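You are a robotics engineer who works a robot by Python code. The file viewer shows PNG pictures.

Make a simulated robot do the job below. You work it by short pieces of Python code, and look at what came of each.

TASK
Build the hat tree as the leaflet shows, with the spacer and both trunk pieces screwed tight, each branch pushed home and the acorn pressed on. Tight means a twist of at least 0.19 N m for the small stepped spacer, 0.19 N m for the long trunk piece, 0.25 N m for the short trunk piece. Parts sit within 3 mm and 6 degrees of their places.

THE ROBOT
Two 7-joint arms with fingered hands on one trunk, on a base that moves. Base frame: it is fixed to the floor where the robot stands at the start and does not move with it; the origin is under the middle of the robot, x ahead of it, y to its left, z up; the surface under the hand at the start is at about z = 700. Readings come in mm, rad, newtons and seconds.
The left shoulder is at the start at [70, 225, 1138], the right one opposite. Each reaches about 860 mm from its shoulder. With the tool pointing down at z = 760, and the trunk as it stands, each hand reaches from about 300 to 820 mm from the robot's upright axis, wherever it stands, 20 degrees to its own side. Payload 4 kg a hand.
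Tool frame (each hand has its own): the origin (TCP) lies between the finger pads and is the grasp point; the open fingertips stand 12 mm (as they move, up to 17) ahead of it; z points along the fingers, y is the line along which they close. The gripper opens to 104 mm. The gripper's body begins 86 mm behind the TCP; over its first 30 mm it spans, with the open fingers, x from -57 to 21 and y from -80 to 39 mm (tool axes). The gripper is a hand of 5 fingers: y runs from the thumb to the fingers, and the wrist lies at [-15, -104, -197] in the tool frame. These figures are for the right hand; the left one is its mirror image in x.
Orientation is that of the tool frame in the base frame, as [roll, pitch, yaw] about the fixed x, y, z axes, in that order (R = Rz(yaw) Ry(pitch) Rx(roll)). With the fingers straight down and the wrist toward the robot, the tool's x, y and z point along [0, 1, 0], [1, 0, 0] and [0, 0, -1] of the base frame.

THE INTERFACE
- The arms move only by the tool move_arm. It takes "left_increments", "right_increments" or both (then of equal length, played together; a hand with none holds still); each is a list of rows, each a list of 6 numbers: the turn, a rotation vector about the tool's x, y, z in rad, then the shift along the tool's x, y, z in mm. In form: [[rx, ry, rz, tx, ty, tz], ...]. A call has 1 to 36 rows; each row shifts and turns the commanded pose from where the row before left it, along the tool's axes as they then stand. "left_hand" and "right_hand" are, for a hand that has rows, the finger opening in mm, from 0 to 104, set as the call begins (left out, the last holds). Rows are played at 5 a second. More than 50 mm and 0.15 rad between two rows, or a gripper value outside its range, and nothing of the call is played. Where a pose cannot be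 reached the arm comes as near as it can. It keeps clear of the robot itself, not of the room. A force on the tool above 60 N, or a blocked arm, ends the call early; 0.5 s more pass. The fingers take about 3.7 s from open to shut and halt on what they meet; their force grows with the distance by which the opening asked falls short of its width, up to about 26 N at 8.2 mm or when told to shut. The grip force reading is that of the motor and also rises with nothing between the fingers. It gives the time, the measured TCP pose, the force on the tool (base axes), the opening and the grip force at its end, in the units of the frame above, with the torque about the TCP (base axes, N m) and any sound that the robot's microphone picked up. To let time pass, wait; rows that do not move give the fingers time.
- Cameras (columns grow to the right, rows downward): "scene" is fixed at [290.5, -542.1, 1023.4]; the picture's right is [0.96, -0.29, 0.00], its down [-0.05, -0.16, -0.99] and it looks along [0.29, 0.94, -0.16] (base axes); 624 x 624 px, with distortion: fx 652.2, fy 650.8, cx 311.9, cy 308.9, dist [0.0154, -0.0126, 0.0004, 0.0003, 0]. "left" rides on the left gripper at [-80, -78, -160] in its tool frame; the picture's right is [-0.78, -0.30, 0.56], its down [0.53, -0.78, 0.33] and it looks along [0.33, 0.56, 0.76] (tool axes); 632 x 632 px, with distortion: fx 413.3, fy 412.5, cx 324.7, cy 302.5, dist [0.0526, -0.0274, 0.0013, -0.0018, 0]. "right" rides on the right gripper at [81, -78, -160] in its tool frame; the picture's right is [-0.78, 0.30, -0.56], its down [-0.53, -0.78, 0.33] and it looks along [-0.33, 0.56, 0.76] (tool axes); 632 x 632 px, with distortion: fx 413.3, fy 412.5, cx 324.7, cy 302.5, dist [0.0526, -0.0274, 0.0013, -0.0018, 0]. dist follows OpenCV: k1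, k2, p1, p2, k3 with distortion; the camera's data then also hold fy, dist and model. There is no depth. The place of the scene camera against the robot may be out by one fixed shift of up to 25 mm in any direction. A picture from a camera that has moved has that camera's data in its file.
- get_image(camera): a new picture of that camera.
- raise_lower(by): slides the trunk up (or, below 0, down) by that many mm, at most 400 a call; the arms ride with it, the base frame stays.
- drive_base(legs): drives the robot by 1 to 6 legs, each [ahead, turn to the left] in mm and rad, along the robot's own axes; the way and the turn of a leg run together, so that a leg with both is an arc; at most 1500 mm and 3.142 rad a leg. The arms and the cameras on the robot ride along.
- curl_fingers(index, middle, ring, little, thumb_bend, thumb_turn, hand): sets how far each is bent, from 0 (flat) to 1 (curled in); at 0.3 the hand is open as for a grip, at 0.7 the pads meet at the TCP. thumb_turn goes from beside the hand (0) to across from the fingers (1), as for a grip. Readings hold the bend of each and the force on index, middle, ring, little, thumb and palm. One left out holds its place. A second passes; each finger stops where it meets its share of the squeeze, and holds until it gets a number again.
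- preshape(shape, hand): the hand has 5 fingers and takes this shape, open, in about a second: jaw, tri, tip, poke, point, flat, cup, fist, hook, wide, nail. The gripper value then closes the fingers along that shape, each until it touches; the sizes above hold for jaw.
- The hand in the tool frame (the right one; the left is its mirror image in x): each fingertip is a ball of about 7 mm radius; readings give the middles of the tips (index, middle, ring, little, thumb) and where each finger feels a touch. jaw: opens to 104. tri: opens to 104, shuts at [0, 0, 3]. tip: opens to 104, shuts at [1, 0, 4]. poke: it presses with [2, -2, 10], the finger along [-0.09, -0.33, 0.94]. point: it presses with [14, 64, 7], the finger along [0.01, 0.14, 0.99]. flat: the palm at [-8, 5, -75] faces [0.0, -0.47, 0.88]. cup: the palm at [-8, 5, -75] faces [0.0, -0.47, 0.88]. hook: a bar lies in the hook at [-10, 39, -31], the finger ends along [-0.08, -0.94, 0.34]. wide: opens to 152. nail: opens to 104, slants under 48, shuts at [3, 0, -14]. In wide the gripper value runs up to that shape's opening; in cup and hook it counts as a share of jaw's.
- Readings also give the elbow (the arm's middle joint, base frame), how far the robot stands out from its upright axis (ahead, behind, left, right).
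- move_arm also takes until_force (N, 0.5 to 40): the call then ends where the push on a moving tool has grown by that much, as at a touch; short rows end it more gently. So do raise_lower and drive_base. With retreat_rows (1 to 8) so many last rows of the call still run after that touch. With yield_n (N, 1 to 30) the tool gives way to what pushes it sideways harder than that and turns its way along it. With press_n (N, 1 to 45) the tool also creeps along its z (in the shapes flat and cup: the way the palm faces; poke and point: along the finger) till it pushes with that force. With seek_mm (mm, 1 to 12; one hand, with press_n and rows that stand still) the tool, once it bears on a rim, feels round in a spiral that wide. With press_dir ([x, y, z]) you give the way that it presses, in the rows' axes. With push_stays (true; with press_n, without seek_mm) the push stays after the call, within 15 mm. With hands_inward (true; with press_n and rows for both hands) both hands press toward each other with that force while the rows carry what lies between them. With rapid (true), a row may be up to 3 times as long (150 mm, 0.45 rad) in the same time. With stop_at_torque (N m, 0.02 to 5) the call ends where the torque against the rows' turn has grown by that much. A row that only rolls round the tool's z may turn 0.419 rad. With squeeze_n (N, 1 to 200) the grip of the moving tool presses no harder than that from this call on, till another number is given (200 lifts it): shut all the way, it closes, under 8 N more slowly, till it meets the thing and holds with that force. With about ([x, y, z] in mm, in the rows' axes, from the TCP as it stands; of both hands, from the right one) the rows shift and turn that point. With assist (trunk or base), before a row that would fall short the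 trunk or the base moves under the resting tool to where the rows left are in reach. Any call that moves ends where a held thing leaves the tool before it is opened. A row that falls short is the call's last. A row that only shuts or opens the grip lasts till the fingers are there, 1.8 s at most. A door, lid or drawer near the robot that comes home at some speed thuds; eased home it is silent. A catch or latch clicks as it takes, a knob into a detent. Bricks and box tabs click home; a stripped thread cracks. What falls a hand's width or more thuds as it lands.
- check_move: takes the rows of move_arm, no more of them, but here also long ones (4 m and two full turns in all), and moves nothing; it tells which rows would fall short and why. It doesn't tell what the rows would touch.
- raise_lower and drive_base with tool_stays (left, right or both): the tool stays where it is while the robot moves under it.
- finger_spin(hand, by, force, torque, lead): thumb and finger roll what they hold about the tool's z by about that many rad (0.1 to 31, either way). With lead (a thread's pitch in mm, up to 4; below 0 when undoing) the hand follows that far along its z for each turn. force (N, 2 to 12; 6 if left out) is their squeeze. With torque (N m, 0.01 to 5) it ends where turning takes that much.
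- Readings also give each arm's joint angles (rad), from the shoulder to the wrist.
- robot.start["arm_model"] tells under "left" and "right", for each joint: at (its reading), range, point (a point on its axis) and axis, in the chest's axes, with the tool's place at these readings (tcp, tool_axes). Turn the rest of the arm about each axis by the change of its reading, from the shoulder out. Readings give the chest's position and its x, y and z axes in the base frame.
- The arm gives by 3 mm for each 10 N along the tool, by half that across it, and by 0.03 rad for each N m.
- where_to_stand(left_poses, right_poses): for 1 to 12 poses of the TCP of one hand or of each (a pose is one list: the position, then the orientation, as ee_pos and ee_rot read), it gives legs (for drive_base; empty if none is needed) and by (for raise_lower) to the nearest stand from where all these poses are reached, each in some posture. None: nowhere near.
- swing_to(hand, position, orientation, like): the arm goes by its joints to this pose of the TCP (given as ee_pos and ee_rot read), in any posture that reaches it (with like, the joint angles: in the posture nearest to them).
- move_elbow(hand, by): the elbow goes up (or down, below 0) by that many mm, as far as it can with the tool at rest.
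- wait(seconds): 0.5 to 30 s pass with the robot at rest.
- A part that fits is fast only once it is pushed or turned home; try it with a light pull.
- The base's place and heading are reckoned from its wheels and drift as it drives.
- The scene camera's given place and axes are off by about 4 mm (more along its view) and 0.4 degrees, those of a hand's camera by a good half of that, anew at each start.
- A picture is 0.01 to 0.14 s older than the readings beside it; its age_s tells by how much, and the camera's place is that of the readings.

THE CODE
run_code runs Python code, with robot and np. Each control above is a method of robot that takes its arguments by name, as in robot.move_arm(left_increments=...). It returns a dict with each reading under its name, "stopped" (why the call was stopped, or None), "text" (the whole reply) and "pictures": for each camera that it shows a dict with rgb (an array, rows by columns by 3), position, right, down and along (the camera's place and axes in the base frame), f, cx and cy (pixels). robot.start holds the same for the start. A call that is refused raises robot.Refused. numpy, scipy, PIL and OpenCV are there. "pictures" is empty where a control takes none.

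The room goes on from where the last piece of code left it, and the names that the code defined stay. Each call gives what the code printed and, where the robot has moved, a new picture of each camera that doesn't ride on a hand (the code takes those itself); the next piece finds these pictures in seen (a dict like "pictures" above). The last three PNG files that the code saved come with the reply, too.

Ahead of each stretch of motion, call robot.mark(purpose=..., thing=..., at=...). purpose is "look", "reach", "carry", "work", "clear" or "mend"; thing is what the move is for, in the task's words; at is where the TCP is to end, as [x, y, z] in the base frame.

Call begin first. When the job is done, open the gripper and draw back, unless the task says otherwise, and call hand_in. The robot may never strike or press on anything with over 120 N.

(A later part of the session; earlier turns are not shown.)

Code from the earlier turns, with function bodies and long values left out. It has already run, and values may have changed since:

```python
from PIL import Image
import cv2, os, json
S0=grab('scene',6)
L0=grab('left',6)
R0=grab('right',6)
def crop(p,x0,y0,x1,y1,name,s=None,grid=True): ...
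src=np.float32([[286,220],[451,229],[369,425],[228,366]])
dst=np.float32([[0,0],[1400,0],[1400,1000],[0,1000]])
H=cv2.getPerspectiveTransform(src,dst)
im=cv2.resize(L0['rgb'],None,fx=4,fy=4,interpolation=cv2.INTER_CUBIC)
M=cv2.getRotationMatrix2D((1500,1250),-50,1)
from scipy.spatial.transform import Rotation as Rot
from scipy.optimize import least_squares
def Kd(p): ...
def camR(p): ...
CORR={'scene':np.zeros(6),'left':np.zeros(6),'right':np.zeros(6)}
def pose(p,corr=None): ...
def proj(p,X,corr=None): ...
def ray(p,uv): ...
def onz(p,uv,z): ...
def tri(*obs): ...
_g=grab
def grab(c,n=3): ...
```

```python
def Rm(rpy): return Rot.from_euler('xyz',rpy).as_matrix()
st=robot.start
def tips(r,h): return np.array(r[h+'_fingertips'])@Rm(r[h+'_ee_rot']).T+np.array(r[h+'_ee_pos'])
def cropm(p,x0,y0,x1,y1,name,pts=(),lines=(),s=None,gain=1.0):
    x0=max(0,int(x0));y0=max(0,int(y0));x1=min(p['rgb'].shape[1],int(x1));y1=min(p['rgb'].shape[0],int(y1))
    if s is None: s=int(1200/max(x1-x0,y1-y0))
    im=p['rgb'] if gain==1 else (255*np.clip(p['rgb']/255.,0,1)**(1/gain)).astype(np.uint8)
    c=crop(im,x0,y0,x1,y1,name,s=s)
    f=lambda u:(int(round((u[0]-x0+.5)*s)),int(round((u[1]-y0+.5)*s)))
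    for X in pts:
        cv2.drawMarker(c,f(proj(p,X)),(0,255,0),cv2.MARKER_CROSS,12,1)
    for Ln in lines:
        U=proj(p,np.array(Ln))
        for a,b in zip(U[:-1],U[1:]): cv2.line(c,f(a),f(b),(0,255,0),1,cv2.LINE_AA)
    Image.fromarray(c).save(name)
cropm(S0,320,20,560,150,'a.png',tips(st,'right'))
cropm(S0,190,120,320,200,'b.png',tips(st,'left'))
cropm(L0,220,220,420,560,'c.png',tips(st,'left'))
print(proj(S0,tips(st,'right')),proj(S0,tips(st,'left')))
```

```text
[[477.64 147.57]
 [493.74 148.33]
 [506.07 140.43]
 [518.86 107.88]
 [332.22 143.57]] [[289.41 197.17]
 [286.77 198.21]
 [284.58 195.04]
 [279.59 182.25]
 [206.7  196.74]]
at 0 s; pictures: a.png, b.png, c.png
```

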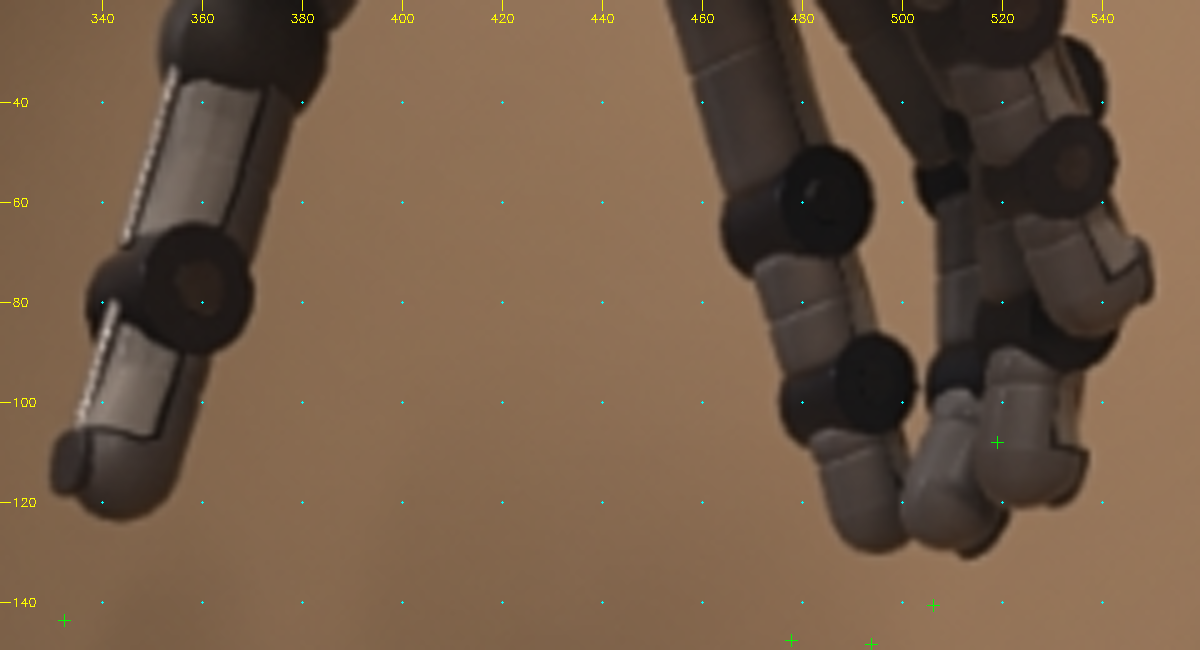

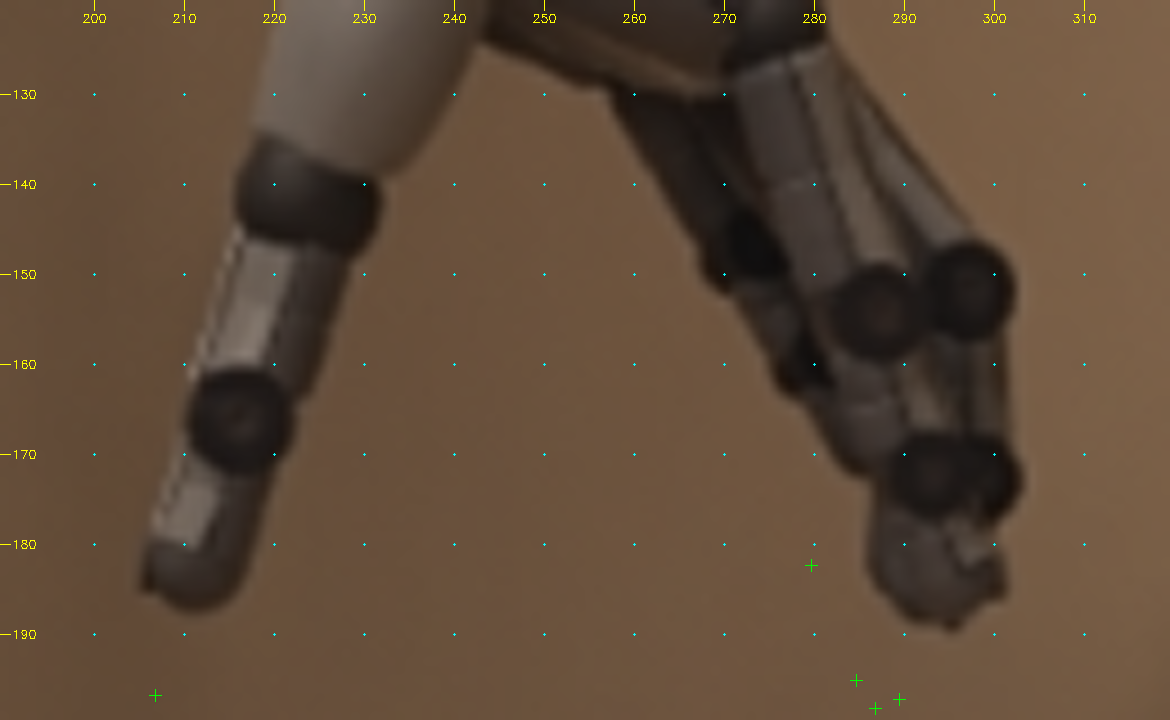

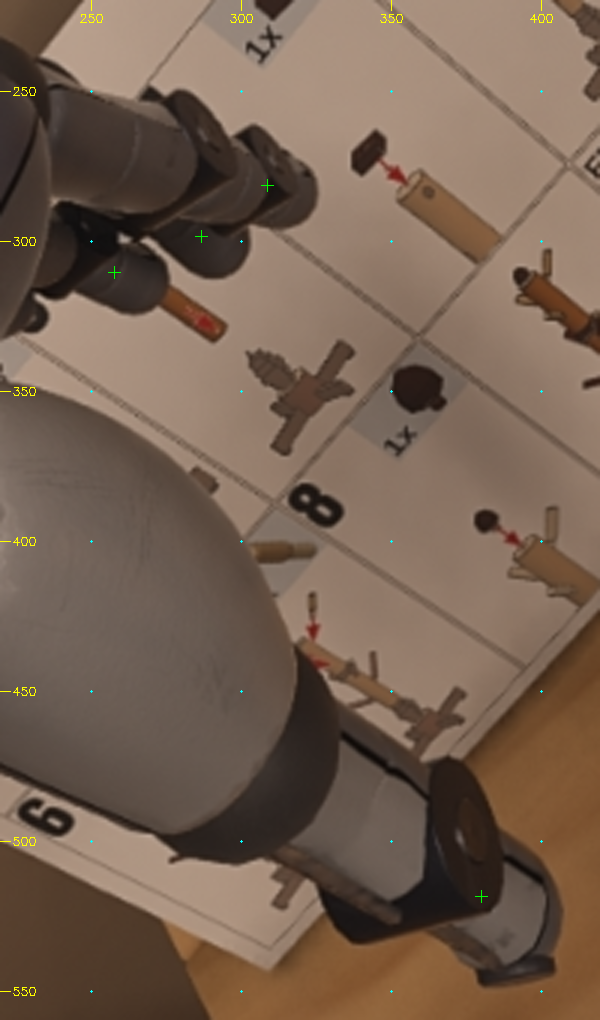

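```python
KNOWN=[]  # (pic, uv, X, sigma)
tr=tips(st,'right'); tl=tips(st,'left')
for i,uv in enumerate([(495,120.5),(509.5,120),(524,111.5),(537.5,77),(344,112.5)]): KNOWN.append((S0,uv,tr[i],2.0))
KNOWN+= [(S0,(211.3,182),tl[4],1.2),(S0,(294,183),tl[0],2)]
OBS={
'short_top':[(S0,(521.2,300.3)),(L0,(488.2,38.6)),(R0,(65.8,9.4))],
'short_hole':[(S0,(523.8,363.8)),(R0,(77.2,90.7))],
'long_top':[(S0,(474,274.5)),(L0,(420,86.8))],
'long_tip':[(S0,(475.3,239)),(L0,(401.5,47))],
'sp_top':[(S0,(211.6,315.8)),(L0,(543.7,502))],
'sp_tip':[(S0,(211.7,296.5)),(L0,(537.5,503))],
'sp_c1':[(S0,(206.5,318.5)),(L0,(587,506))],
'sp_c2':[(S0,(230,316.3)),(L0,(539,461.5))],
'sp_c3':[(S0,(194.6,315.5)),(L0,(549,543.5))],
'sp_m1':[(S0,(204,353)),(L0,(616,506.5))],
'sp_m2':[(S0,(239.5,348)),(L0,(546.5,444.5))],
'sp_m3':[(S0,(185.8,347)),(L0,(561,560))],
'b0':[(S0,(423,403.5)),(R0,(147,372.3))],'b1':[(S0,(453,435.5)),(R0,(139.7,334))],
'b2':[(S0,(483.8,381.5)),(R0,(152.8,276))],'b3':[(S0,(508.8,372.3)),(R0,(154.8,233))],
'b4':[(S0,(529.7,402.3)),(R0,(147.3,213))],'b5':[(S0,(551,393)),(R0,(148,178))],
'b6':[(S0,(573.3,350)),(R0,(160.3,122))],
'lf_tr':[(S0,(451.2,228.5)),(L0,(347.5,84.5))],'lf_br':[(S0,(368.5,425)),(L0,(540.3,283))],
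'hold':[(S0,(256,394.7)),(L0,(550,427))],
'rk1':[(S0,(375.5,522.5)),(R0,(88.5,415.7))],'rk2':[(S0,(433.5,547)),(R0,(151.5,413.7))],
'rk3':[(S0,(601.5,444)),(R0,(163.5,169.5))],'rk4':[(R0,(115,156)),(L0,(578,94))],
}
PTS={}
def bundle(verbose=True):
    names=list(OBS)
    X0=np.concatenate([CORR[c] for c in ('scene','left','right')]+[tri(*OBS[n])[0] for n in names])
    def res(x):
        C={'scene':x[:6],'left':x[6:12],'right':x[12:18]}
        r=[x[:3]/0.006,x[3:6]/15,x[6:9]/0.004,x[9:12]/2,x[12:15]/0.004,x[15:18]/2]
        for p,uv,X,s in KNOWN: r.append((proj(p,X,C)-uv)/s)
        for i,n in enumerate(names):
            for p,uv in OBS[n]: r.append((proj(p,x[18+3*i:21+3*i],C)-uv)/(0.6 if p['name']=='scene' else 1.0))
        return np.concatenate(r)
    s=least_squares(res,X0,loss='soft_l1',f_scale=2,x_scale='jac')
    x=s.x
    CORR.update({'scene':x[:6],'left':x[6:12],'right':x[12:18]})
    for c in CORR: print(c,np.degrees(CORR[c][:3]),CORR[c][3:])
    for n in names:
        X,e=tri(*OBS[n]); PTS[n]=X
        if verbose: print(n,X,e)
    if verbose: print([np.round(proj(p,X)-uv,1).tolist() for p,uv,X,s in KNOWN])
bundle()
```

```text
scene [-0.08 -0.1  -0.23] [-6.2  15.92 13.89]
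left [ 0.06  0.01 -0.  ] [-0.23 -1.03  0.42]
right [-0.08 -0.09 -0.05] [-0.97  1.12 -1.14]
short_top [778.08 174.3  880.02] [[0.0, 0.2], [-0.2, -0.4], [-0.3, 0.1]]
short_hole [769.97 150.   804.12] [[-0.1, 0.0], [0.1, -0.0]]
long_top [754.9  250.1  906.01] [[0.3, -0.4], [0.1, 0.3]]
long_tip [752.93 249.01 953.18] [[-0.3, 0.4], [-0.1, -0.2]]
sp_top [411.76 348.94 847.98] [[0.1, -0.0], [0.0, 0.0]]
sp_tip [411.76 348.52 874.72] [[-0.4, 0.0], [-0.0, -0.2]]
sp_c1 [401.55 326.38 848.71] [[-0.1, 0.0], [-0.0, -0.0]]
sp_c2 [434.6  337.97 848.03] [[-0.3, 0.0], [-0.0, -0.1]]
sp_c3 [389.9  359.16 847.7 ] [[0.0, 0.0], [0.0, 0.0]]
sp_m1 [395.49 313.61 804.96] [[-0.1, 0.0], [-0.0, -0.0]]
sp_m2 [447.12 331.59 804.55] [[0.6, -0.1], [0.1, 0.3]]
sp_m3 [377.15 365.28 802.88] [[-0.2, -0.0], [-0.0, -0.1]]
b0 [526.14 -61.48 839.72] [[0.2, -0.1], [-0.2, 0.1]]
b1 [567.08 -40.07 800.06] [[0.0, -0.0], [-0.0, 0.0]]
b2 [608.14 -19.6  840.5 ] [[-0.1, 0.0], [0.1, -0.0]]
b3 [648.9    1.84 840.77] [[0.2, -0.1], [-0.2, 0.1]]
b4 [689.7   22.89 800.47] [[0.1, -0.1], [-0.1, 0.1]]
b5 [730.66  44.57 800.25] [[-0.5, 0.3], [0.5, -0.3]]
b6 [772.09  64.43 840.93] [[-0.0, 0.0], [0.0, -0.0]]
lf_tr [745.77 301.86 965.62] [[0.0, -0.1], [0.0, 0.0]]
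lf_br [607.71 254.08 705.38] [[1.0, -0.4], [0.3, 0.8]]
hold [467.25 326.37 737.93] [[-0.1, 0.0], [-0.0, -0.1]]
rk1 [492.99 -45.5  731.43] [[0.4, -0.1], [-0.2, 0.3]]
rk2 [520.17 -98.23 733.03] [[-0.3, 0.1], [0.3, -0.3]]
rk3 [806.01  48.77 733.18] [[-0.1, 0.1], [0.1, -0.1]]
rk4 [779.08 100.4  731.72] [[-0.1, 0.2], [-0.2, -0.2]]
[[-1.8, -0.1], [0.8, 0.3], [-0.4, -0.4], [0.2, -0.7], [0.1, 0.8], [-0.1, 0.1], [1.1, 0.2]]
at 0 s; pictures: none, as the robot has not moved
```

```python
zt=701.5
for n,p,uv in [('footL',S0,(179.3,455)),('footN',S0,(271.3,525.5)),('footFar',L0,(530,345)),('footR',R0,(25.5,258.5)),
  ('tabcorner',S0,(28,390)),('tab edge',S0,(225,608)),('tabR1',R0,(311,542)),('tabR2',R0,(322.5,208)),('tabR3',R0,(0,558)),('tabR4',R0,(90,104)),('hold b',S0,(132.5,448)),('hold b2',S0,(110,430)),('rack b',S0,(432,584.5))]:
    print(n,onz(p,uv,zt))
print(tri((S0,(439.5,433)),(R0,(40.5,241))))
for z in (735,740,745):
    print(z,[onz(S0,uv,z) for uv in [(167,421.5),(170,418.5),(260,486.5),(275.5,487)]],onz(R0,(40.5,241),z),onz(R0,(32,229),z),onz(L0,(508,328),z),onz(L0,(513,342),z))
for z in (780,785,790,795): print(onz(S0,(299,385.2),z))
for z in (715,720,725): print('collar',z,[onz(L0,uv,z) for uv in [(546.5,173.5),(589.5,177.5),(571.5,212.5),(530,206.5),(558.5,193)]],onz(R0,(17,148.5),z),onz(R0,(17.5,182),z),onz(S0,(448,422),z),onz(S0,(471,424),z),onz(S0,(440,417),z))
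for z in (738,): print('acorn',onz(S0,(152.5,403),z))
crop(S0,240,360,480,540,'a.png')
crop(L0,490,300,632,380,'b.png')
crop(S0,0,0,200,624,'c.png',s=2)
```

```text
footL [352.38 228.41 701.5 ]
footN [418.56  29.79 701.5 ]
footFar [553.83 299.94 701.5 ]
footR [616.25  99.11 701.5 ]
tabcorner [146.79 570.98 701.5 ]
tab edge [356.19 -82.64 701.5 ]
tabR1 [ 471.64 -359.1   701.5 ]
tabR2 [ 972.06 -185.41  701.5 ]
tabR3 [365.07 -51.47 701.5 ]
tabR4 [850.16 172.17 701.5 ]
hold b [299.35 267.46 701.5 ]
hold b2 [272.71 341.72 701.5 ]
rack b [519.65 -99.43 701.5 ]
(array([622.5 ,  88.69, 750.51]), [[-0.9, 0.3], [0.6, -0.5]])
735 [array([341.22, 257.08, 735.  ]), array([345.69, 267.36, 735.  ]), array([411.23,  44.48, 735.  ]), array([425.12,  39.23, 735.  ])] [628.35  92.53 735.  ] [635.4  105.98 735.  ] [570.   308.14 735.  ] [554.28 311.8  735.  ]
740 [array([340.24, 242.53, 740.  ]), array([344.62, 252.62, 740.  ]), array([408.94,  33.86, 740.  ]), array([422.58,  28.71, 740.  ])] [626.19  91.31 740.  ] [633.17 104.62 740.  ] [568.15 308.02 740.  ] [552.6  311.64 740.  ]
745 [array([339.25, 227.98, 745.  ]), array([343.55, 237.88, 745.  ]), array([406.66,  23.24, 745.  ]), array([420.04,  18.19, 745.  ])] [624.03  90.09 745.  ] [630.94 103.26 745.  ] [566.31 307.91 745.  ] [550.93 311.49 745.  ]
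[498.09 215.77 780.  ]
[493.43 199.24 785.  ]
[488.76 182.7  790.  ]
[484.1  166.17 795.  ]
collar 715 [array([721.1 , 176.16, 715.  ]), array([684.59, 149.04, 715.  ]), array([658.88, 185.56, 715.  ]), array([694.82, 212.34, 715.  ]), array([689.32, 181.35, 715.  ])] [721.32 179.49 715.  ] [684.76 154.16 715.  ] [701.12 209.44 715.  ] [726.35 194.08 715.  ] [700.51 230.52 715.  ]
collar 720 [array([717.73, 177.44, 720.  ]), array([681.61, 150.61, 720.  ]), array([656.18, 186.74, 720.  ]), array([691.74, 213.24, 720.  ]), array([686.3 , 182.58, 720.  ])] [718.33 177.46 720.  ] [682.13 152.38 720.  ] [694.   196.72 720.  ] [718.8  181.62 720.  ] [693.41 217.44 720.  ]
collar 725 [array([714.37, 178.72, 725.  ]), array([678.63, 152.17, 725.  ]), array([653.47, 187.92, 725.  ]), array([688.65, 214.14, 725.  ]), array([683.27, 183.81, 725.  ])] [715.35 175.44 725.  ] [679.5 150.6 725. ] [686.89 183.99 725.  ] [711.25 169.16 725.  ] [686.3  204.35 725.  ]
acorn [328.11 328.13 738.  ]
at 0 s; pictures: a.png, b.png, c.png
```

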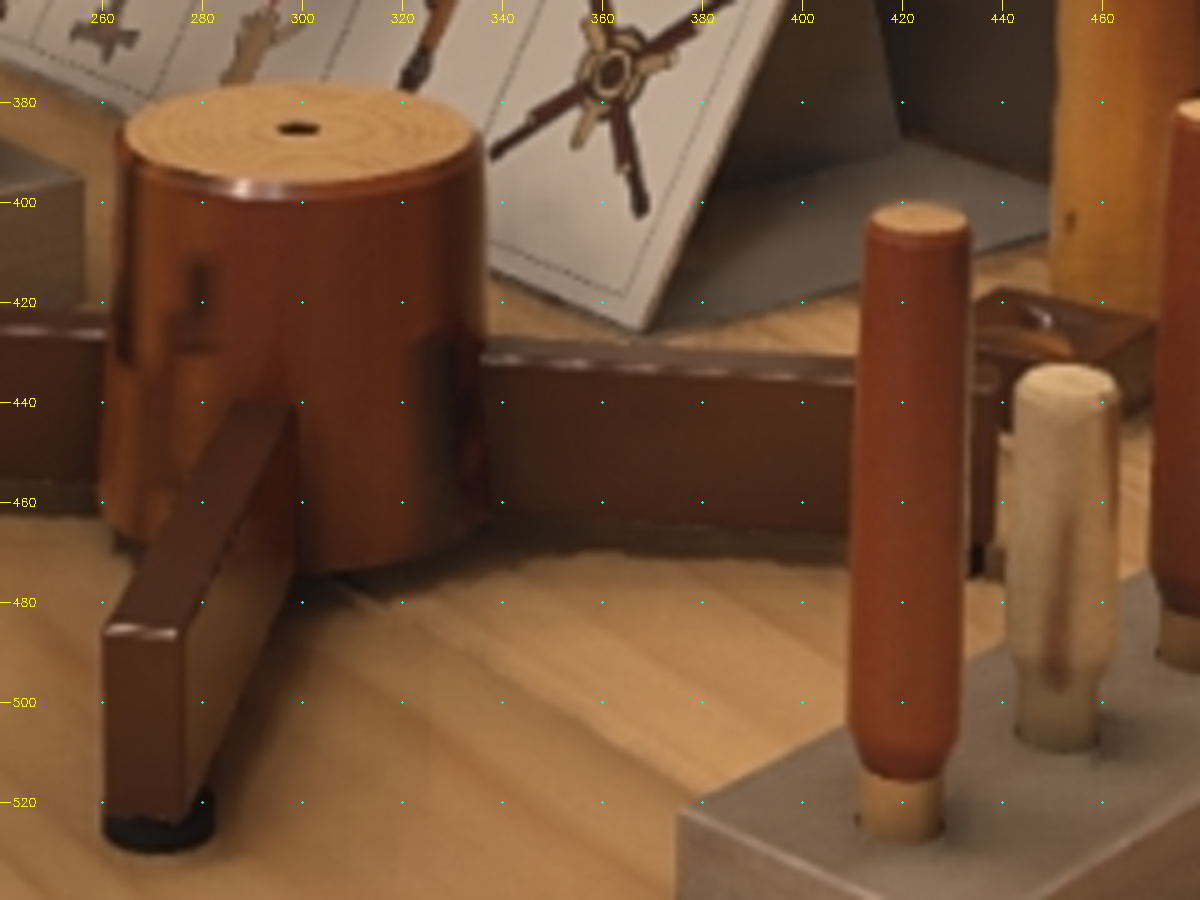

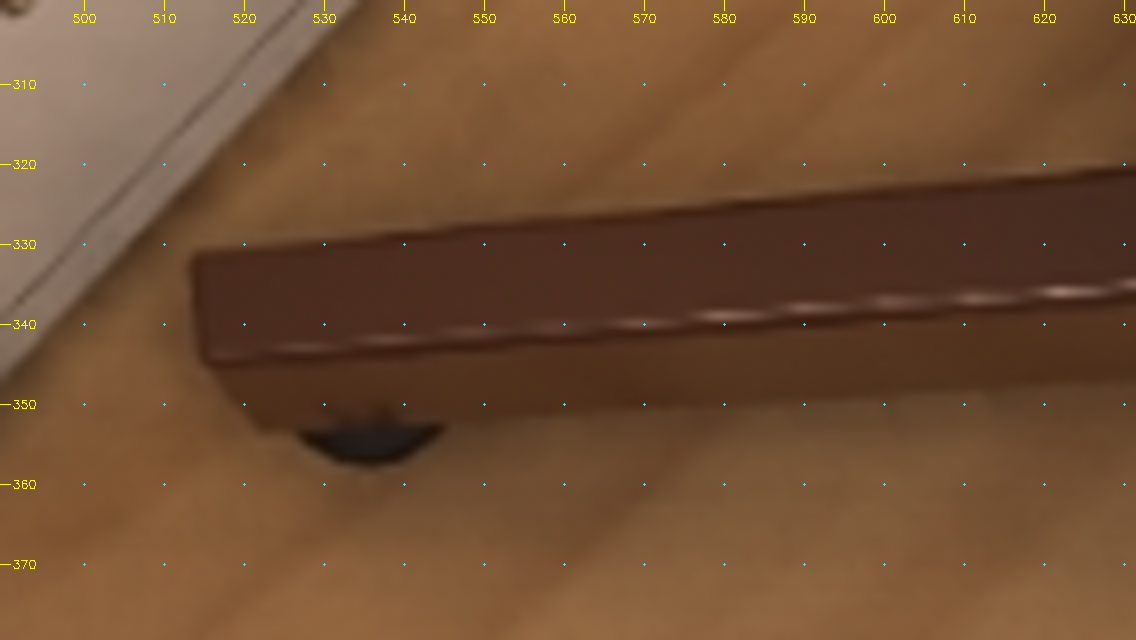

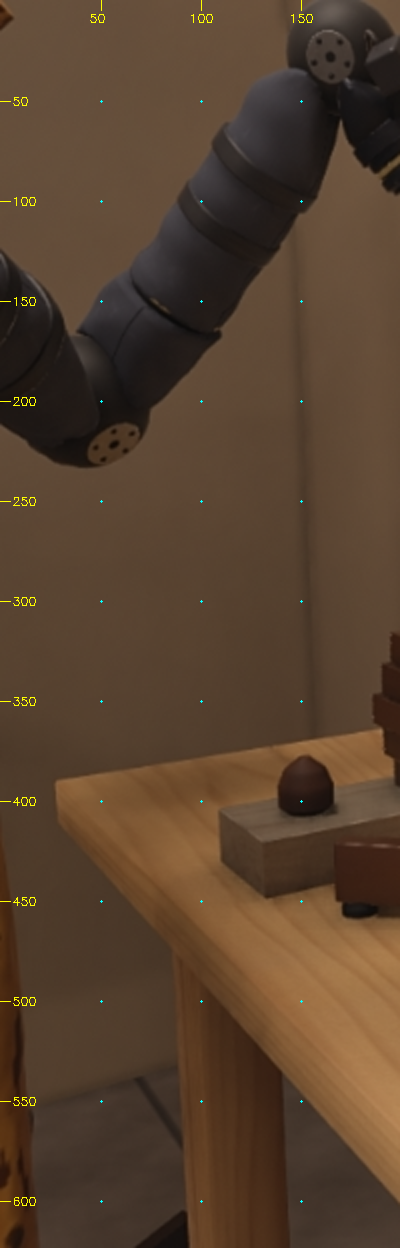

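```python
AM=st['arm_model']
def rodr(a,t):
    K=np.array([[0,-a[2],a[1]],[a[2],0,-a[0]],[-a[1],a[0],0]]); return np.eye(3)+np.sin(t)*K+(1-np.cos(t))*K@K
MOD={h:dict(at=np.array(AM[h]['at']),rng=np.array(AM[h]['range']),pt=np.array(AM[h]['point']),ax=np.array([np.array(a)/np.linalg.norm(a) for a in AM[h]['axis']]),tcp=np.array(AM[h]['tcp']),R=np.array(AM[h]['tool_axes']).T) for h in AM}
def fk(h,q,ch):
    m=MOD[h];R=np.eye(3);t=np.array(ch,float);Ps=[];As=[]
    for i in range(7):
        Ps.append(R@m['pt'][i]+t);As.append(R@m['ax'][i])
        Ri=rodr(m['ax'][i],q[i]-m['at'][i]); t=t+R@(m['pt'][i]-Ri@m['pt'][i]); R=R@Ri
    return R@m['tcp']+t,R@m['R'],np.array(Ps),np.array(As)
def logR(R): return cv2.Rodrigues(R)[0].ravel()
def ik(h,p,R,q0,ch,it=60,mar=0.04):
    m=MOD[h];q=np.array(q0,float);lo=m['rng'][:,0]+mar;hi=m['rng'][:,1]-mar;mid=(lo+hi)/2;half=(hi-lo)/2
    for k in range(it):
        pp,RR,Ps,As=fk(h,q,ch)
        e=np.concatenate([(p-pp)/300,logR(R@RR.T)])
        J=np.vstack([np.cross(As,pp-Ps).T/300,As.T])
        Ji=J.T@np.linalg.inv(J@J.T+1e-4*np.eye(6))
        u=(q-mid)/half
        dq=Ji@e+((np.eye(7)-Ji@J)@(-0.25*u**5/half-0.03*u) if k<it-15 else 0)
        n=np.abs(dq).max()
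        if n>0.3: dq*=0.3/n
        q=np.clip(q+dq,lo,hi)
        if n<2e-3 and np.linalg.norm(e)<1e-3: break
    pp,RR,Ps,As=fk(h,q,ch)
    err=np.linalg.norm(p-pp)+100*np.linalg.norm(logR(R@RR.T))
    return q,err,np.minimum(q-m['rng'][:,0],m['rng'][:,1]-q).min()
def Rdown(deg):  # fingers down, tool y at this azimuth
    a=np.radians(deg); y=np.array([np.cos(a),np.sin(a),0]); z=np.array([0,0,-1.]); return np.array([np.cross(y,z),y,z]).T
for h in ('left','right'):
  for z,chz in [(915,1138),(915,1290),(915,1440),(1110,1290),(1110,1440),(1310,1440)]:
    out={}
    a0=0 if h=='left' else 45
    for sg in (1,-1):
        q=st[h+'_joint angles']
        for a in range(0,200,15):
            q,e,mg=ik(h,np.array([485,166,z]),Rdown(a0+sg*a),q,[0,0,chz])
            if e>1: break
            out[a0+sg*a]=round(mg,2)
    print(h,z,chz,sorted(out.items()))
print(onz(S0,(85,612),60),onz(S0,(85,612),120),onz(R0,(172,570),30))
```

```text
left 915 1138 [(-195, np.float64(0.04)), (-180, np.float64(0.07)), (-165, np.float64(0.12)), (-150, np.float64(0.19)), (-135, np.float64(0.28)), (-120, np.float64(0.38)), (-105, np.float64(0.5)), (-90, np.float64(0.64)), (-75, np.float64(0.62)), (-60, np.float64(0.51)), (-45, np.float64(0.41)), (-30, np.float64(0.34)), (-15, np.float64(0.29)), (0, np.float64(0.27)), (15, np.float64(0.29)), (30, np.float64(0.22)), (45, np.float64(0.19)), (60, np.float64(0.18)), (75, np.float64(0.19)), (90, np.float64(0.13))]
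left 915 1290 [(-195, np.float64(0.16)), (-180, np.float64(0.19)), (-165, np.float64(0.24)), (-150, np.float64(0.31)), (-135, np.float64(0.4)), (-120, np.float64(0.5)), (-105, np.float64(0.66)), (-90, np.float64(0.82)), (-75, np.float64(0.77)), (-60, np.float64(0.66)), (-45, np.float64(0.57)), (-30, np.float64(0.5)), (-15, np.float64(0.46)), (0, np.float64(0.44)), (15, np.float64(0.39)), (30, np.float64(0.23)), (45, np.float64(0.19)), (60, np.float64(0.12)), (75, np.float64(0.04))]
left 915 1440 [(-195, np.float64(0.15)), (-180, np.float64(0.27)), (-165, np.float64(0.32)), (-150, np.float64(0.39)), (-135, np.float64(0.49)), (-120, np.float64(0.61)), (-105, np.float64(0.76)), (-90, np.float64(0.92)), (-75, np.float64(1.04)), (-60, np.float64(1.04)), (-45, np.float64(0.95)), (-30, np.float64(0.88)), (-15, np.float64(0.83)), (0, np.float64(0.8)), (15, np.float64(0.69)), (30, np.float64(0.59)), (45, np.float64(0.5)), (60, np.float64(0.41)), (75, np.float64(0.32)), (90, np.float64(0.21)), (105, np.float64(0.13)), (120, np.float64(0.08)), (135, np.float64(0.04))]
left 1110 1290 [(-180, np.float64(0.04)), (-165, np.float64(0.08)), (-150, np.float64(0.15)), (-135, np.float64(0.24)), (-120, np.float64(0.34)), (-105, np.float64(0.45)), (-90, np.float64(0.59)), (-75, np.float64(0.62)), (-60, np.float64(0.51)), (-45, np.float64(0.41)), (-30, np.float64(0.34)), (-15, np.float64(0.29)), (0, np.float64(0.27)), (15, np.float64(0.29)), (30, np.float64(0.24)), (45, np.float64(0.21)), (60, np.float64(0.2)), (75, np.float64(0.2)), (90, np.float64(0.18)), (105, np.float64(0.04))]
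left 1110 1440 [(-195, np.float64(0.13)), (-180, np.float64(0.16)), (-165, np.float64(0.21)), (-150, np.float64(0.28)), (-135, np.float64(0.37)), (-120, np.float64(0.47)), (-105, np.float64(0.61)), (-90, np.float64(0.77)), (-75, np.float64(0.7)), (-60, np.float64(0.6)), (-45, np.float64(0.5)), (-30, np.float64(0.43)), (-15, np.float64(0.38)), (0, np.float64(0.37)), (15, np.float64(0.3)), (30, np.float64(0.1))]
left 1310 1440 [(-165, np.float64(0.04)), (-150, np.float64(0.1)), (-135, np.float64(0.19)), (-120, np.float64(0.29)), (-105, np.float64(0.39)), (-90, np.float64(0.52)), (-75, np.float64(0.64)), (-60, np.float64(0.53)), (-45, np.float64(0.43)), (-30, np.float64(0.36)), (-15, np.float64(0.31)), (0, np.float64(0.29)), (15, np.float64(0.31)), (30, np.float64(0.25)), (45, np.float64(0.22)), (60, np.float64(0.2)), (75, np.float64(0.19)), (90, np.float64(0.18)), (105, np.float64(0.09))]
right 915 1138 [(-30, np.float64(0.09)), (-15, np.float64(0.18)), (0, np.float64(0.26)), (15, np.float64(0.34)), (30, np.float64(0.4)), (45, np.float64(0.45)), (60, np.float64(0.48)), (75, np.float64(0.48)), (90, np.float64(0.45)), (105, np.float64(0.39)), (120, np.float64(0.31)), (135, np.float64(0.21)), (150, np.float64(0.08))]
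right 915 1290 [(-30, np.float64(0.05)), (-15, np.float64(0.13)), (0, np.float64(0.22)), (15, np.float64(0.31)), (30, np.float64(0.38)), (45, np.float64(0.43)), (60, np.float64(0.46)), (75, np.float64(0.45)), (90, np.float64(0.41)), (105, np.float64(0.35)), (120, np.float64(0.25)), (135, np.float64(0.11))]
right 915 1440 [(0, np.float64(0.13)), (15, np.float64(0.21)), (30, np.float64(0.28)), (45, np.float64(0.33)), (60, np.float64(0.34)), (75, np.float64(0.31)), (90, np.float64(0.24)), (105, np.float64(0.09))]
right 1110 1290 [(-30, np.float64(0.09)), (-15, np.float64(0.18)), (0, np.float64(0.26)), (15, np.float64(0.34)), (30, np.float64(0.4)), (45, np.float64(0.44)), (60, np.float64(0.47)), (75, np.float64(0.47)), (90, np.float64(0.44)), (105, np.float64(0.39)), (120, np.float64(0.31)), (135, np.float64(0.21)), (150, np.float64(0.08))]
right 1110 1440 [(-30, np.float64(0.08)), (-15, np.float64(0.16)), (0, np.float64(0.24)), (15, np.float64(0.32)), (30, np.float64(0.39)), (45, np.float64(0.44)), (60, np.float64(0.47)), (75, np.float64(0.47)), (90, np.float64(0.44)), (105, np.float64(0.37)), (120, np.float64(0.28)), (135, np.float64(0.17))]
right 1310 1440 [(-30, np.float64(0.09)), (-15, np.float64(0.18)), (0, np.float64(0.26)), (15, np.float64(0.34)), (30, np.float64(0.4)), (45, np.float64(0.44)), (60, np.float64(0.47)), (75, np.float64(0.47)), (90, np.float64(0.43)), (105, np.float64(0.37)), (120, np.float64(0.29)), (135, np.float64(0.19)), (150, np.float64(0.06))]
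[188.23 939.17  60.  ] [194.55 845.95 120.  ] [ 371.99 -428.27   30.  ]
at 0 s; pictures: none, as the robot has not moved
```

```python
from scipy.spatial.transform import Slerp
from scipy.interpolate import PchipInterpolator
LAST=[st]
def cur(h):
    r=LAST[0]; return np.array(r[h+'_ee_pos'],float),Rm(r[h+'_ee_rot'])
def show(r,hs=('left','right')):
    print('t',r['time'],'stopped:',r['stopped'])
    for h in hs:
        R=Rm(r[h+'_ee_rot'])
        print(' ',h,r[h+'_ee_pos'],'z',np.round(R[:,2],3).tolist(),'yaz %.1f'%np.degrees(np.arctan2(R[1,1],R[0,1])),'F',r[h+'_wrist_force'],'T',r[h+'_wrist_torque'],'open',r[h+'_opening'],'grip',r[h+'_grip_force'],'ff',r[h+'_finger forces'])
    ex={k:v for k,v in r.items() if k not in st}
    if ex: print('  ',ex)
def call(fn,hs=('left','right'),quiet=False,**k):
    r=getattr(robot,fn)(**k); LAST[0]=r
    if not quiet: show(r,hs)
    return r
def torows(p,R,poses):
    rows=[]
    for p2,R2 in poses:
        rows.append([float(v) for v in np.concatenate([Rot.from_matrix(R.T@R2).as_rotvec(),R.T@(p2-p)])]); p,R=p2,R2
    return rows
def dense(p,R,wps,blend=30):
    W=[(p,R)]+[(np.array(a,float),b) for a,b in wps]
    d=[max(np.linalg.norm(W[i+1][0]-W[i][0]),320*Rot.from_matrix(W[i][1].T@W[i+1][1]).magnitude(),1e-3) for i in range(len(W)-1)]
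    s=np.r_[0,np.cumsum(d)]; sl=Slerp(s,Rot.from_matrix([w[1] for w in W])); Pp=np.array([w[0] for w in W])
    def at(u):
        b=min(blend,u,s[-1]-u); us=np.clip(u+np.linspace(-b,b,9),0,s[-1])
        return np.array([np.interp(us,s,Pp[:,k]).mean() for k in range(3)]),sl(us).mean().as_matrix()
    return at,s[-1]
def prof(n):
    w=np.ones(n)
    if n>=4: w[0]=w[-1]=0.5
    if n>=8: w[0]=0.4;w[1]=0.8;w[-1]=0.3;w[-2]=0.7
    return np.cumsum(w)/w.sum()
def plan(step=42,blend=30,**hw):
    D={h:dense(*cur(h),w,blend) for h,w in hw.items()}
    L=max(d[1] for d in D.values()); n=1
    while np.diff(np.r_[0,prof(n)]).max()*L>step: n+=1
    return {h:[D[h][0](min(u,1)*D[h][1]) for u in prof(n)] for h in D}
def play(PL,hold=0,check=True,quiet=False,**k):
    rows={h+'_increments':torows(*cur(h),PL[h])+[[0.]*6]*hold for h in PL}
    n=len(next(iter(rows.values())))
    for i in range(0,n,36):
        part={a:b[i:i+36] for a,b in rows.items()}
        if check:
            c=robot.check_move(**part)
            if not okcheck(c): print('CHECK:',c['text']); raise RuntimeError('falls short')
        r=call('move_arm',hs=tuple(PL),quiet=quiet,**part,**k)
        if r['stopped']: break
    return r
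PL=plan(left=[((411.8,348.8,895),Rdown(19.3))])
c=robot.check_move(left_increments=torows(*cur('left'),PL['left'])); print(c)
c=robot.check_move(left_increments=[[0,0,0,0,900,0]]); print(c)
```

```text
{'stopped': None, 'text': 'every row is in reach\nleft fingertips at the last pose, as now bent (base frame): [[469.0, 362.0, 892.0], [464.0, 379.0, 891.0], [459.0, 395.0, 895.0], [451.0, 408.0, 914.0], [356.0, 329.0, 893.0]]', 'every row is in reach': '', 'left fingertips at the last pose, as now bent (base frame)': [[469.0, 362.0, 892.0], [464.0, 379.0, 891.0], [459.0, 395.0, 895.0], [451.0, 408.0, 914.0], [356.0, 329.0, 893.0]], 'pictures': {}}
{'stopped': None, 'text': 'left hand would fall short: row 1 (row 1: the arm is stretched; short by 594.0 mm and 0.0 rad; no clear posture reaches the last pose from here; with assist the robot looks for a place from which the rows are in reach)\nleft fingertips at the last pose, as now bent (base frame): [[1437.0, 374.0, 1028.0], [1438.0, 391.0, 1027.0], [1439.0, 408.0, 1031.0], [1435.0, 423.0, 1050.0], [1320.0, 380.0, 1029.0]]', 'left hand would fall short': 'row 1 (row 1: the arm is stretched; short by 594.0 mm and 0.0 rad; no clear posture reaches the last pose from here; with assist the robot looks for a place from which the rows are in reach)', 'left fingertips at the last pose, as now bent (base frame)': [[1437.0, 374.0, 1028.0], [1438.0, 391.0, 1027.0], [1439.0, 408.0, 1031.0], [1435.0, 423.0, 1050.0], [1320.0, 380.0, 1029.0]], 'pictures': {}}
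at 0 s; pictures: scene
```

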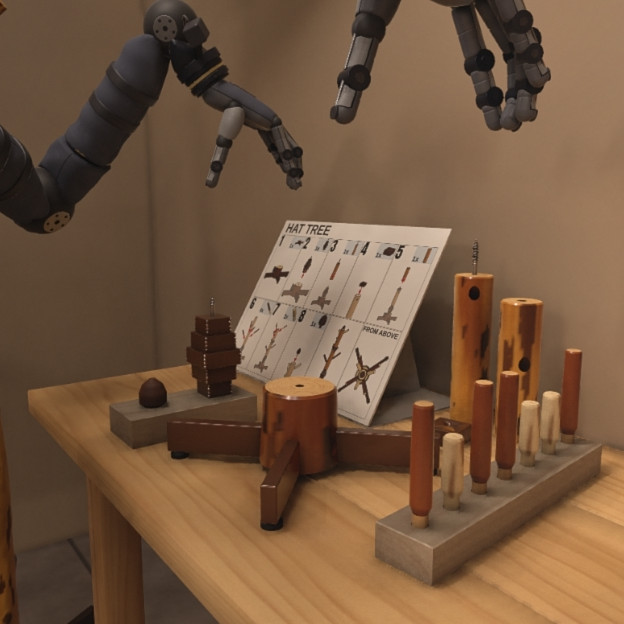

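```python
def okcheck(c): return 'every row is in reach' in c['text'] and 'would fall short' not in c['text']
def mark(pu,th,at): robot.mark(purpose=pu,thing=th,at=[float(v) for v in at])
mark('reach','small stepped spacer',(411.8,348.8,839))
r=call('preshape',hs=('left',),shape='tri',hand='left')
r=play(plan(left=[((411.8,348.3,895),Rdown(19.3))]),left_hand=62)
print(r['left_fingertips'],r['chest position'])
L1=grab('left');S1=grab('scene');r1=r
cropm(L1,0,0,632,632,'a.png',[PTS[k] for k in PTS if k.startswith('sp')],s=2)
cropm(S1,140,230,300,410,'b.png',tips(r,'left'))
```

```text
t 0.9 stopped: None
  left [478.2, 379.4, 1030.8] z [0.002, -0.001, -1.0] yaz 0.1 F [0.1, -0.6, 0.4] T [-0.01, -0.01, 0.0] open 102.0 grip 0.2 ff [0.0, 0.0, 0.1, 0.0, 0.0, 0.1]
t 2.4 stopped: None
  left [412.0, 349.2, 897.0] z [0.002, -0.001, -1.0] yaz 19.4 F [0.6, -0.2, 0.1] T [0.02, 0.0, 0.01] open 61.3 grip 0.0 ff [0.1, 0.0, 0.0, 0.0, 0.0, 0.1]
   {"left joints allow a turn about the tool's z of": [4.189, -0.524]}
[[-8.9, 38.4, 4.2], [9.6, 37.9, 3.9], [25.0, -6.3, -54.8], [36.2, -7.9, -62.8], [0.0, -38.2, 3.7]] [0.8, -0.5, 1137.3]
at 2 s; pictures: scene, a.png, b.png
```

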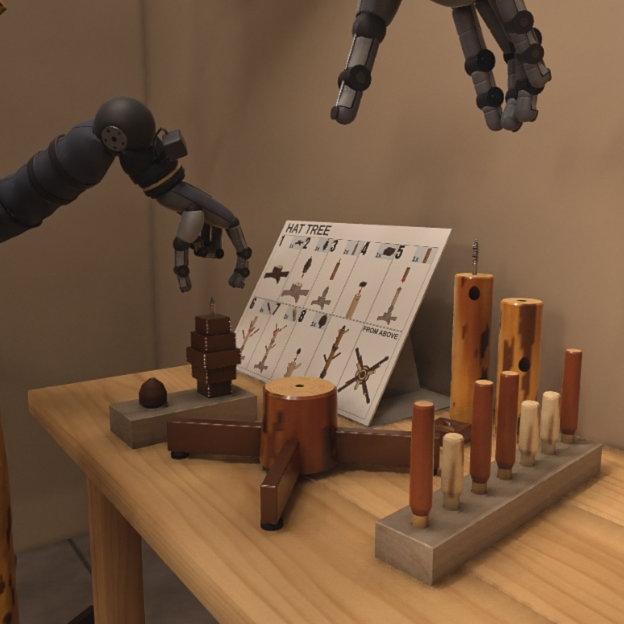

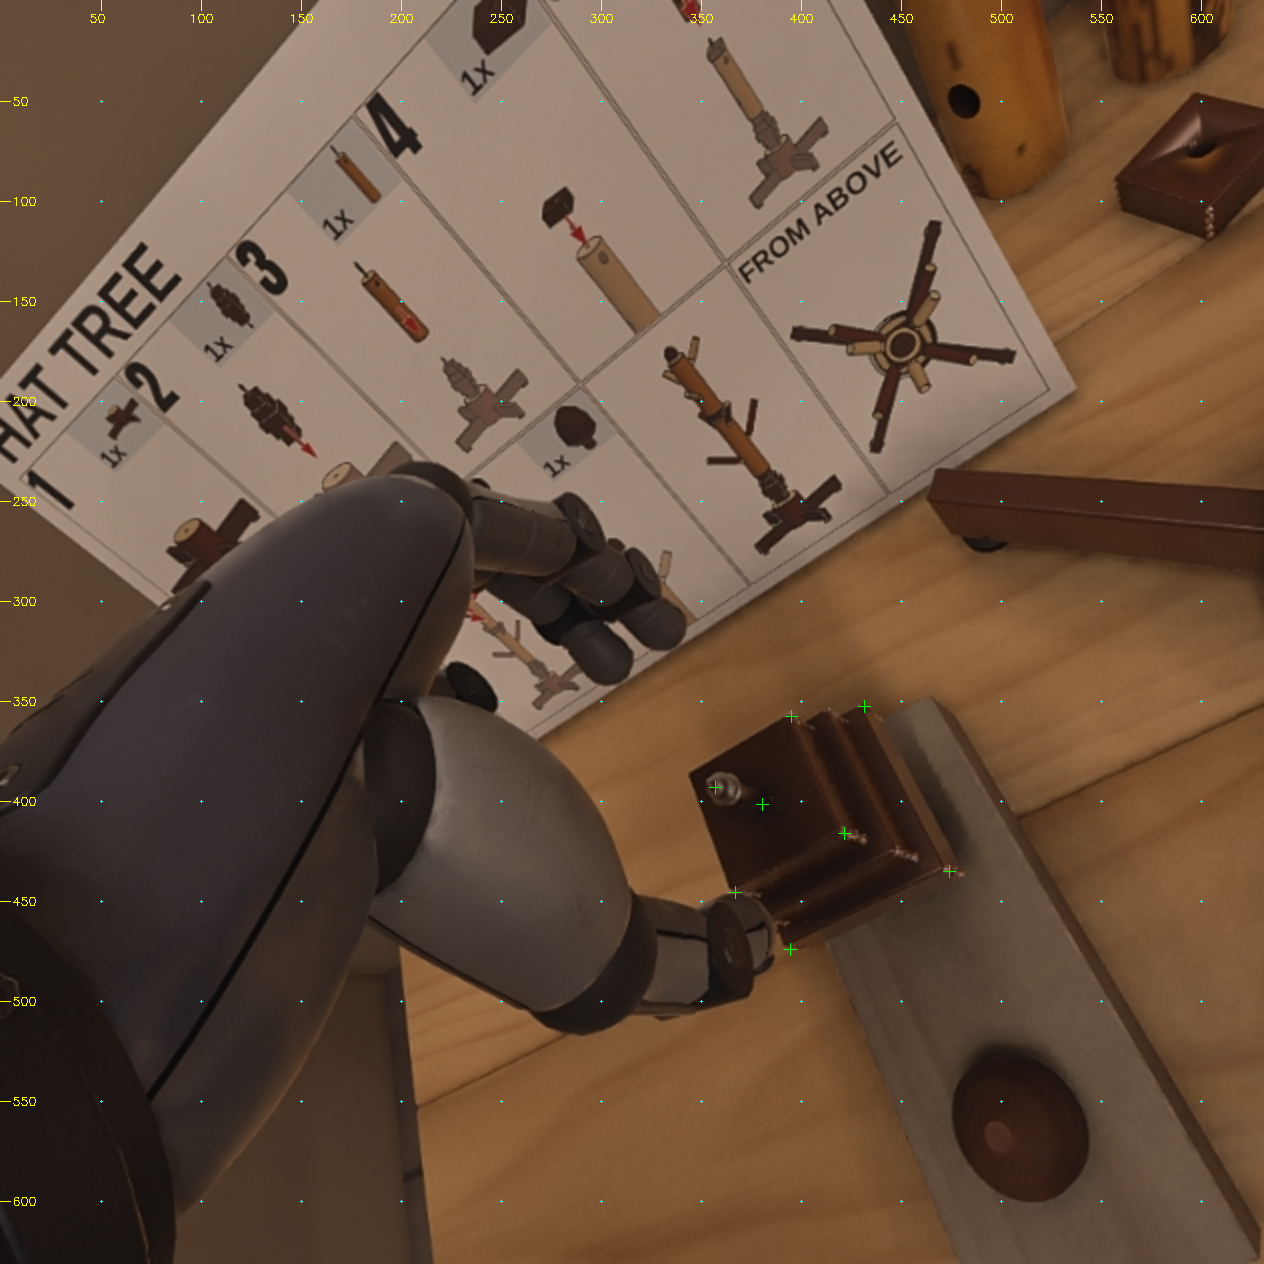

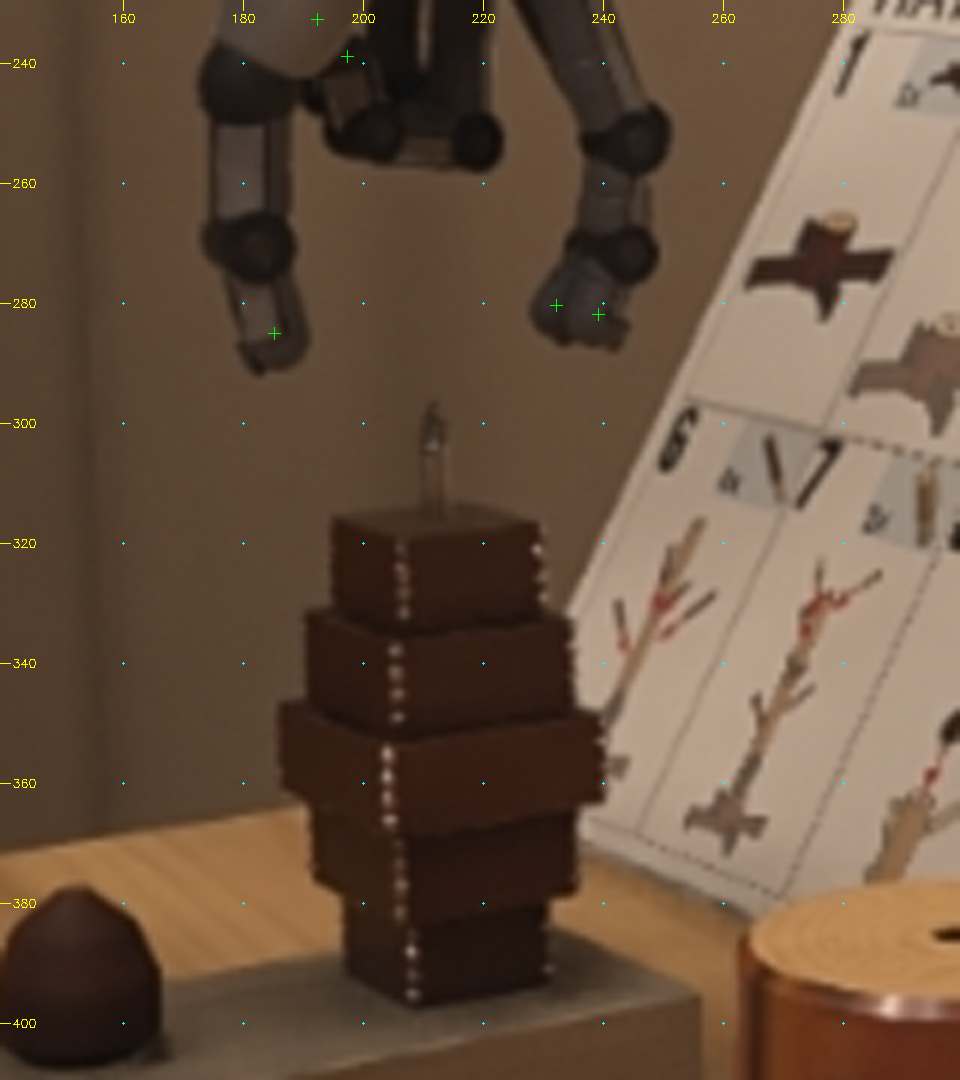

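```python
MOUNT={}
for h,p in (('left',L0),('right',R0)):
    R=Rm(st[h+'_ee_rot']); MOUNT[h]=(R.T@camR(p),R.T@(p['position']-np.array(st[h+'_ee_pos'])))
def tcp_of(p):
    Rc,tc=MOUNT[p['name']]; R=camR(p)@Rc.T; return p['position']-R@tc,R
print(MOUNT['left'][1],tcp_of(L1)[0])
# rectify leaflet
a=PTS['lf_tr'];b=PTS['lf_br']; dn=(b-a)/np.linalg.norm(b-a); lf=np.array([-0.327,0.945,0])
def rect(p,u0,u1,v0,v1,s,name):
    U,V=np.meshgrid(np.arange(u1,u0,-1/s),np.arange(v0,v1,1/s))
    X=a+U[...,None]*lf+V[...,None]*dn
    R,t=pose(p);Y=(X-t)@R;x=Y[...,0]/Y[...,2];y=Y[...,1]/Y[...,2];k1,k2,p1,p2,_=p['dist'];r2=x*x+y*y;f=1+k1*r2+k2*r2*r2
    mx=p['f']*(x*f+2*p1*x*y+p2*(r2+2*x*x))+p['cx'];my=p['fy']*(y*f+p1*(r2+2*y*y)+2*p2*x*y)+p['cy']
    o=cv2.remap(p['rgb'],mx.astype('f'),my.astype('f'),cv2.INTER_CUBIC)
    Image.fromarray(np.clip(o*1.4,0,255).astype(np.uint8)).save(name)
rect(L1,0,420,0,300,3,'a.png'); rect(L1,0,260,150,300,5,'b.png')
cropm(L1,330,330,550,610,'c.png',gain=1.6)
```

```text
[ -81.57  -77.25 -158.74] [412.49 350.29 896.72]
at 2 s; pictures: a.png, b.png, c.png
```

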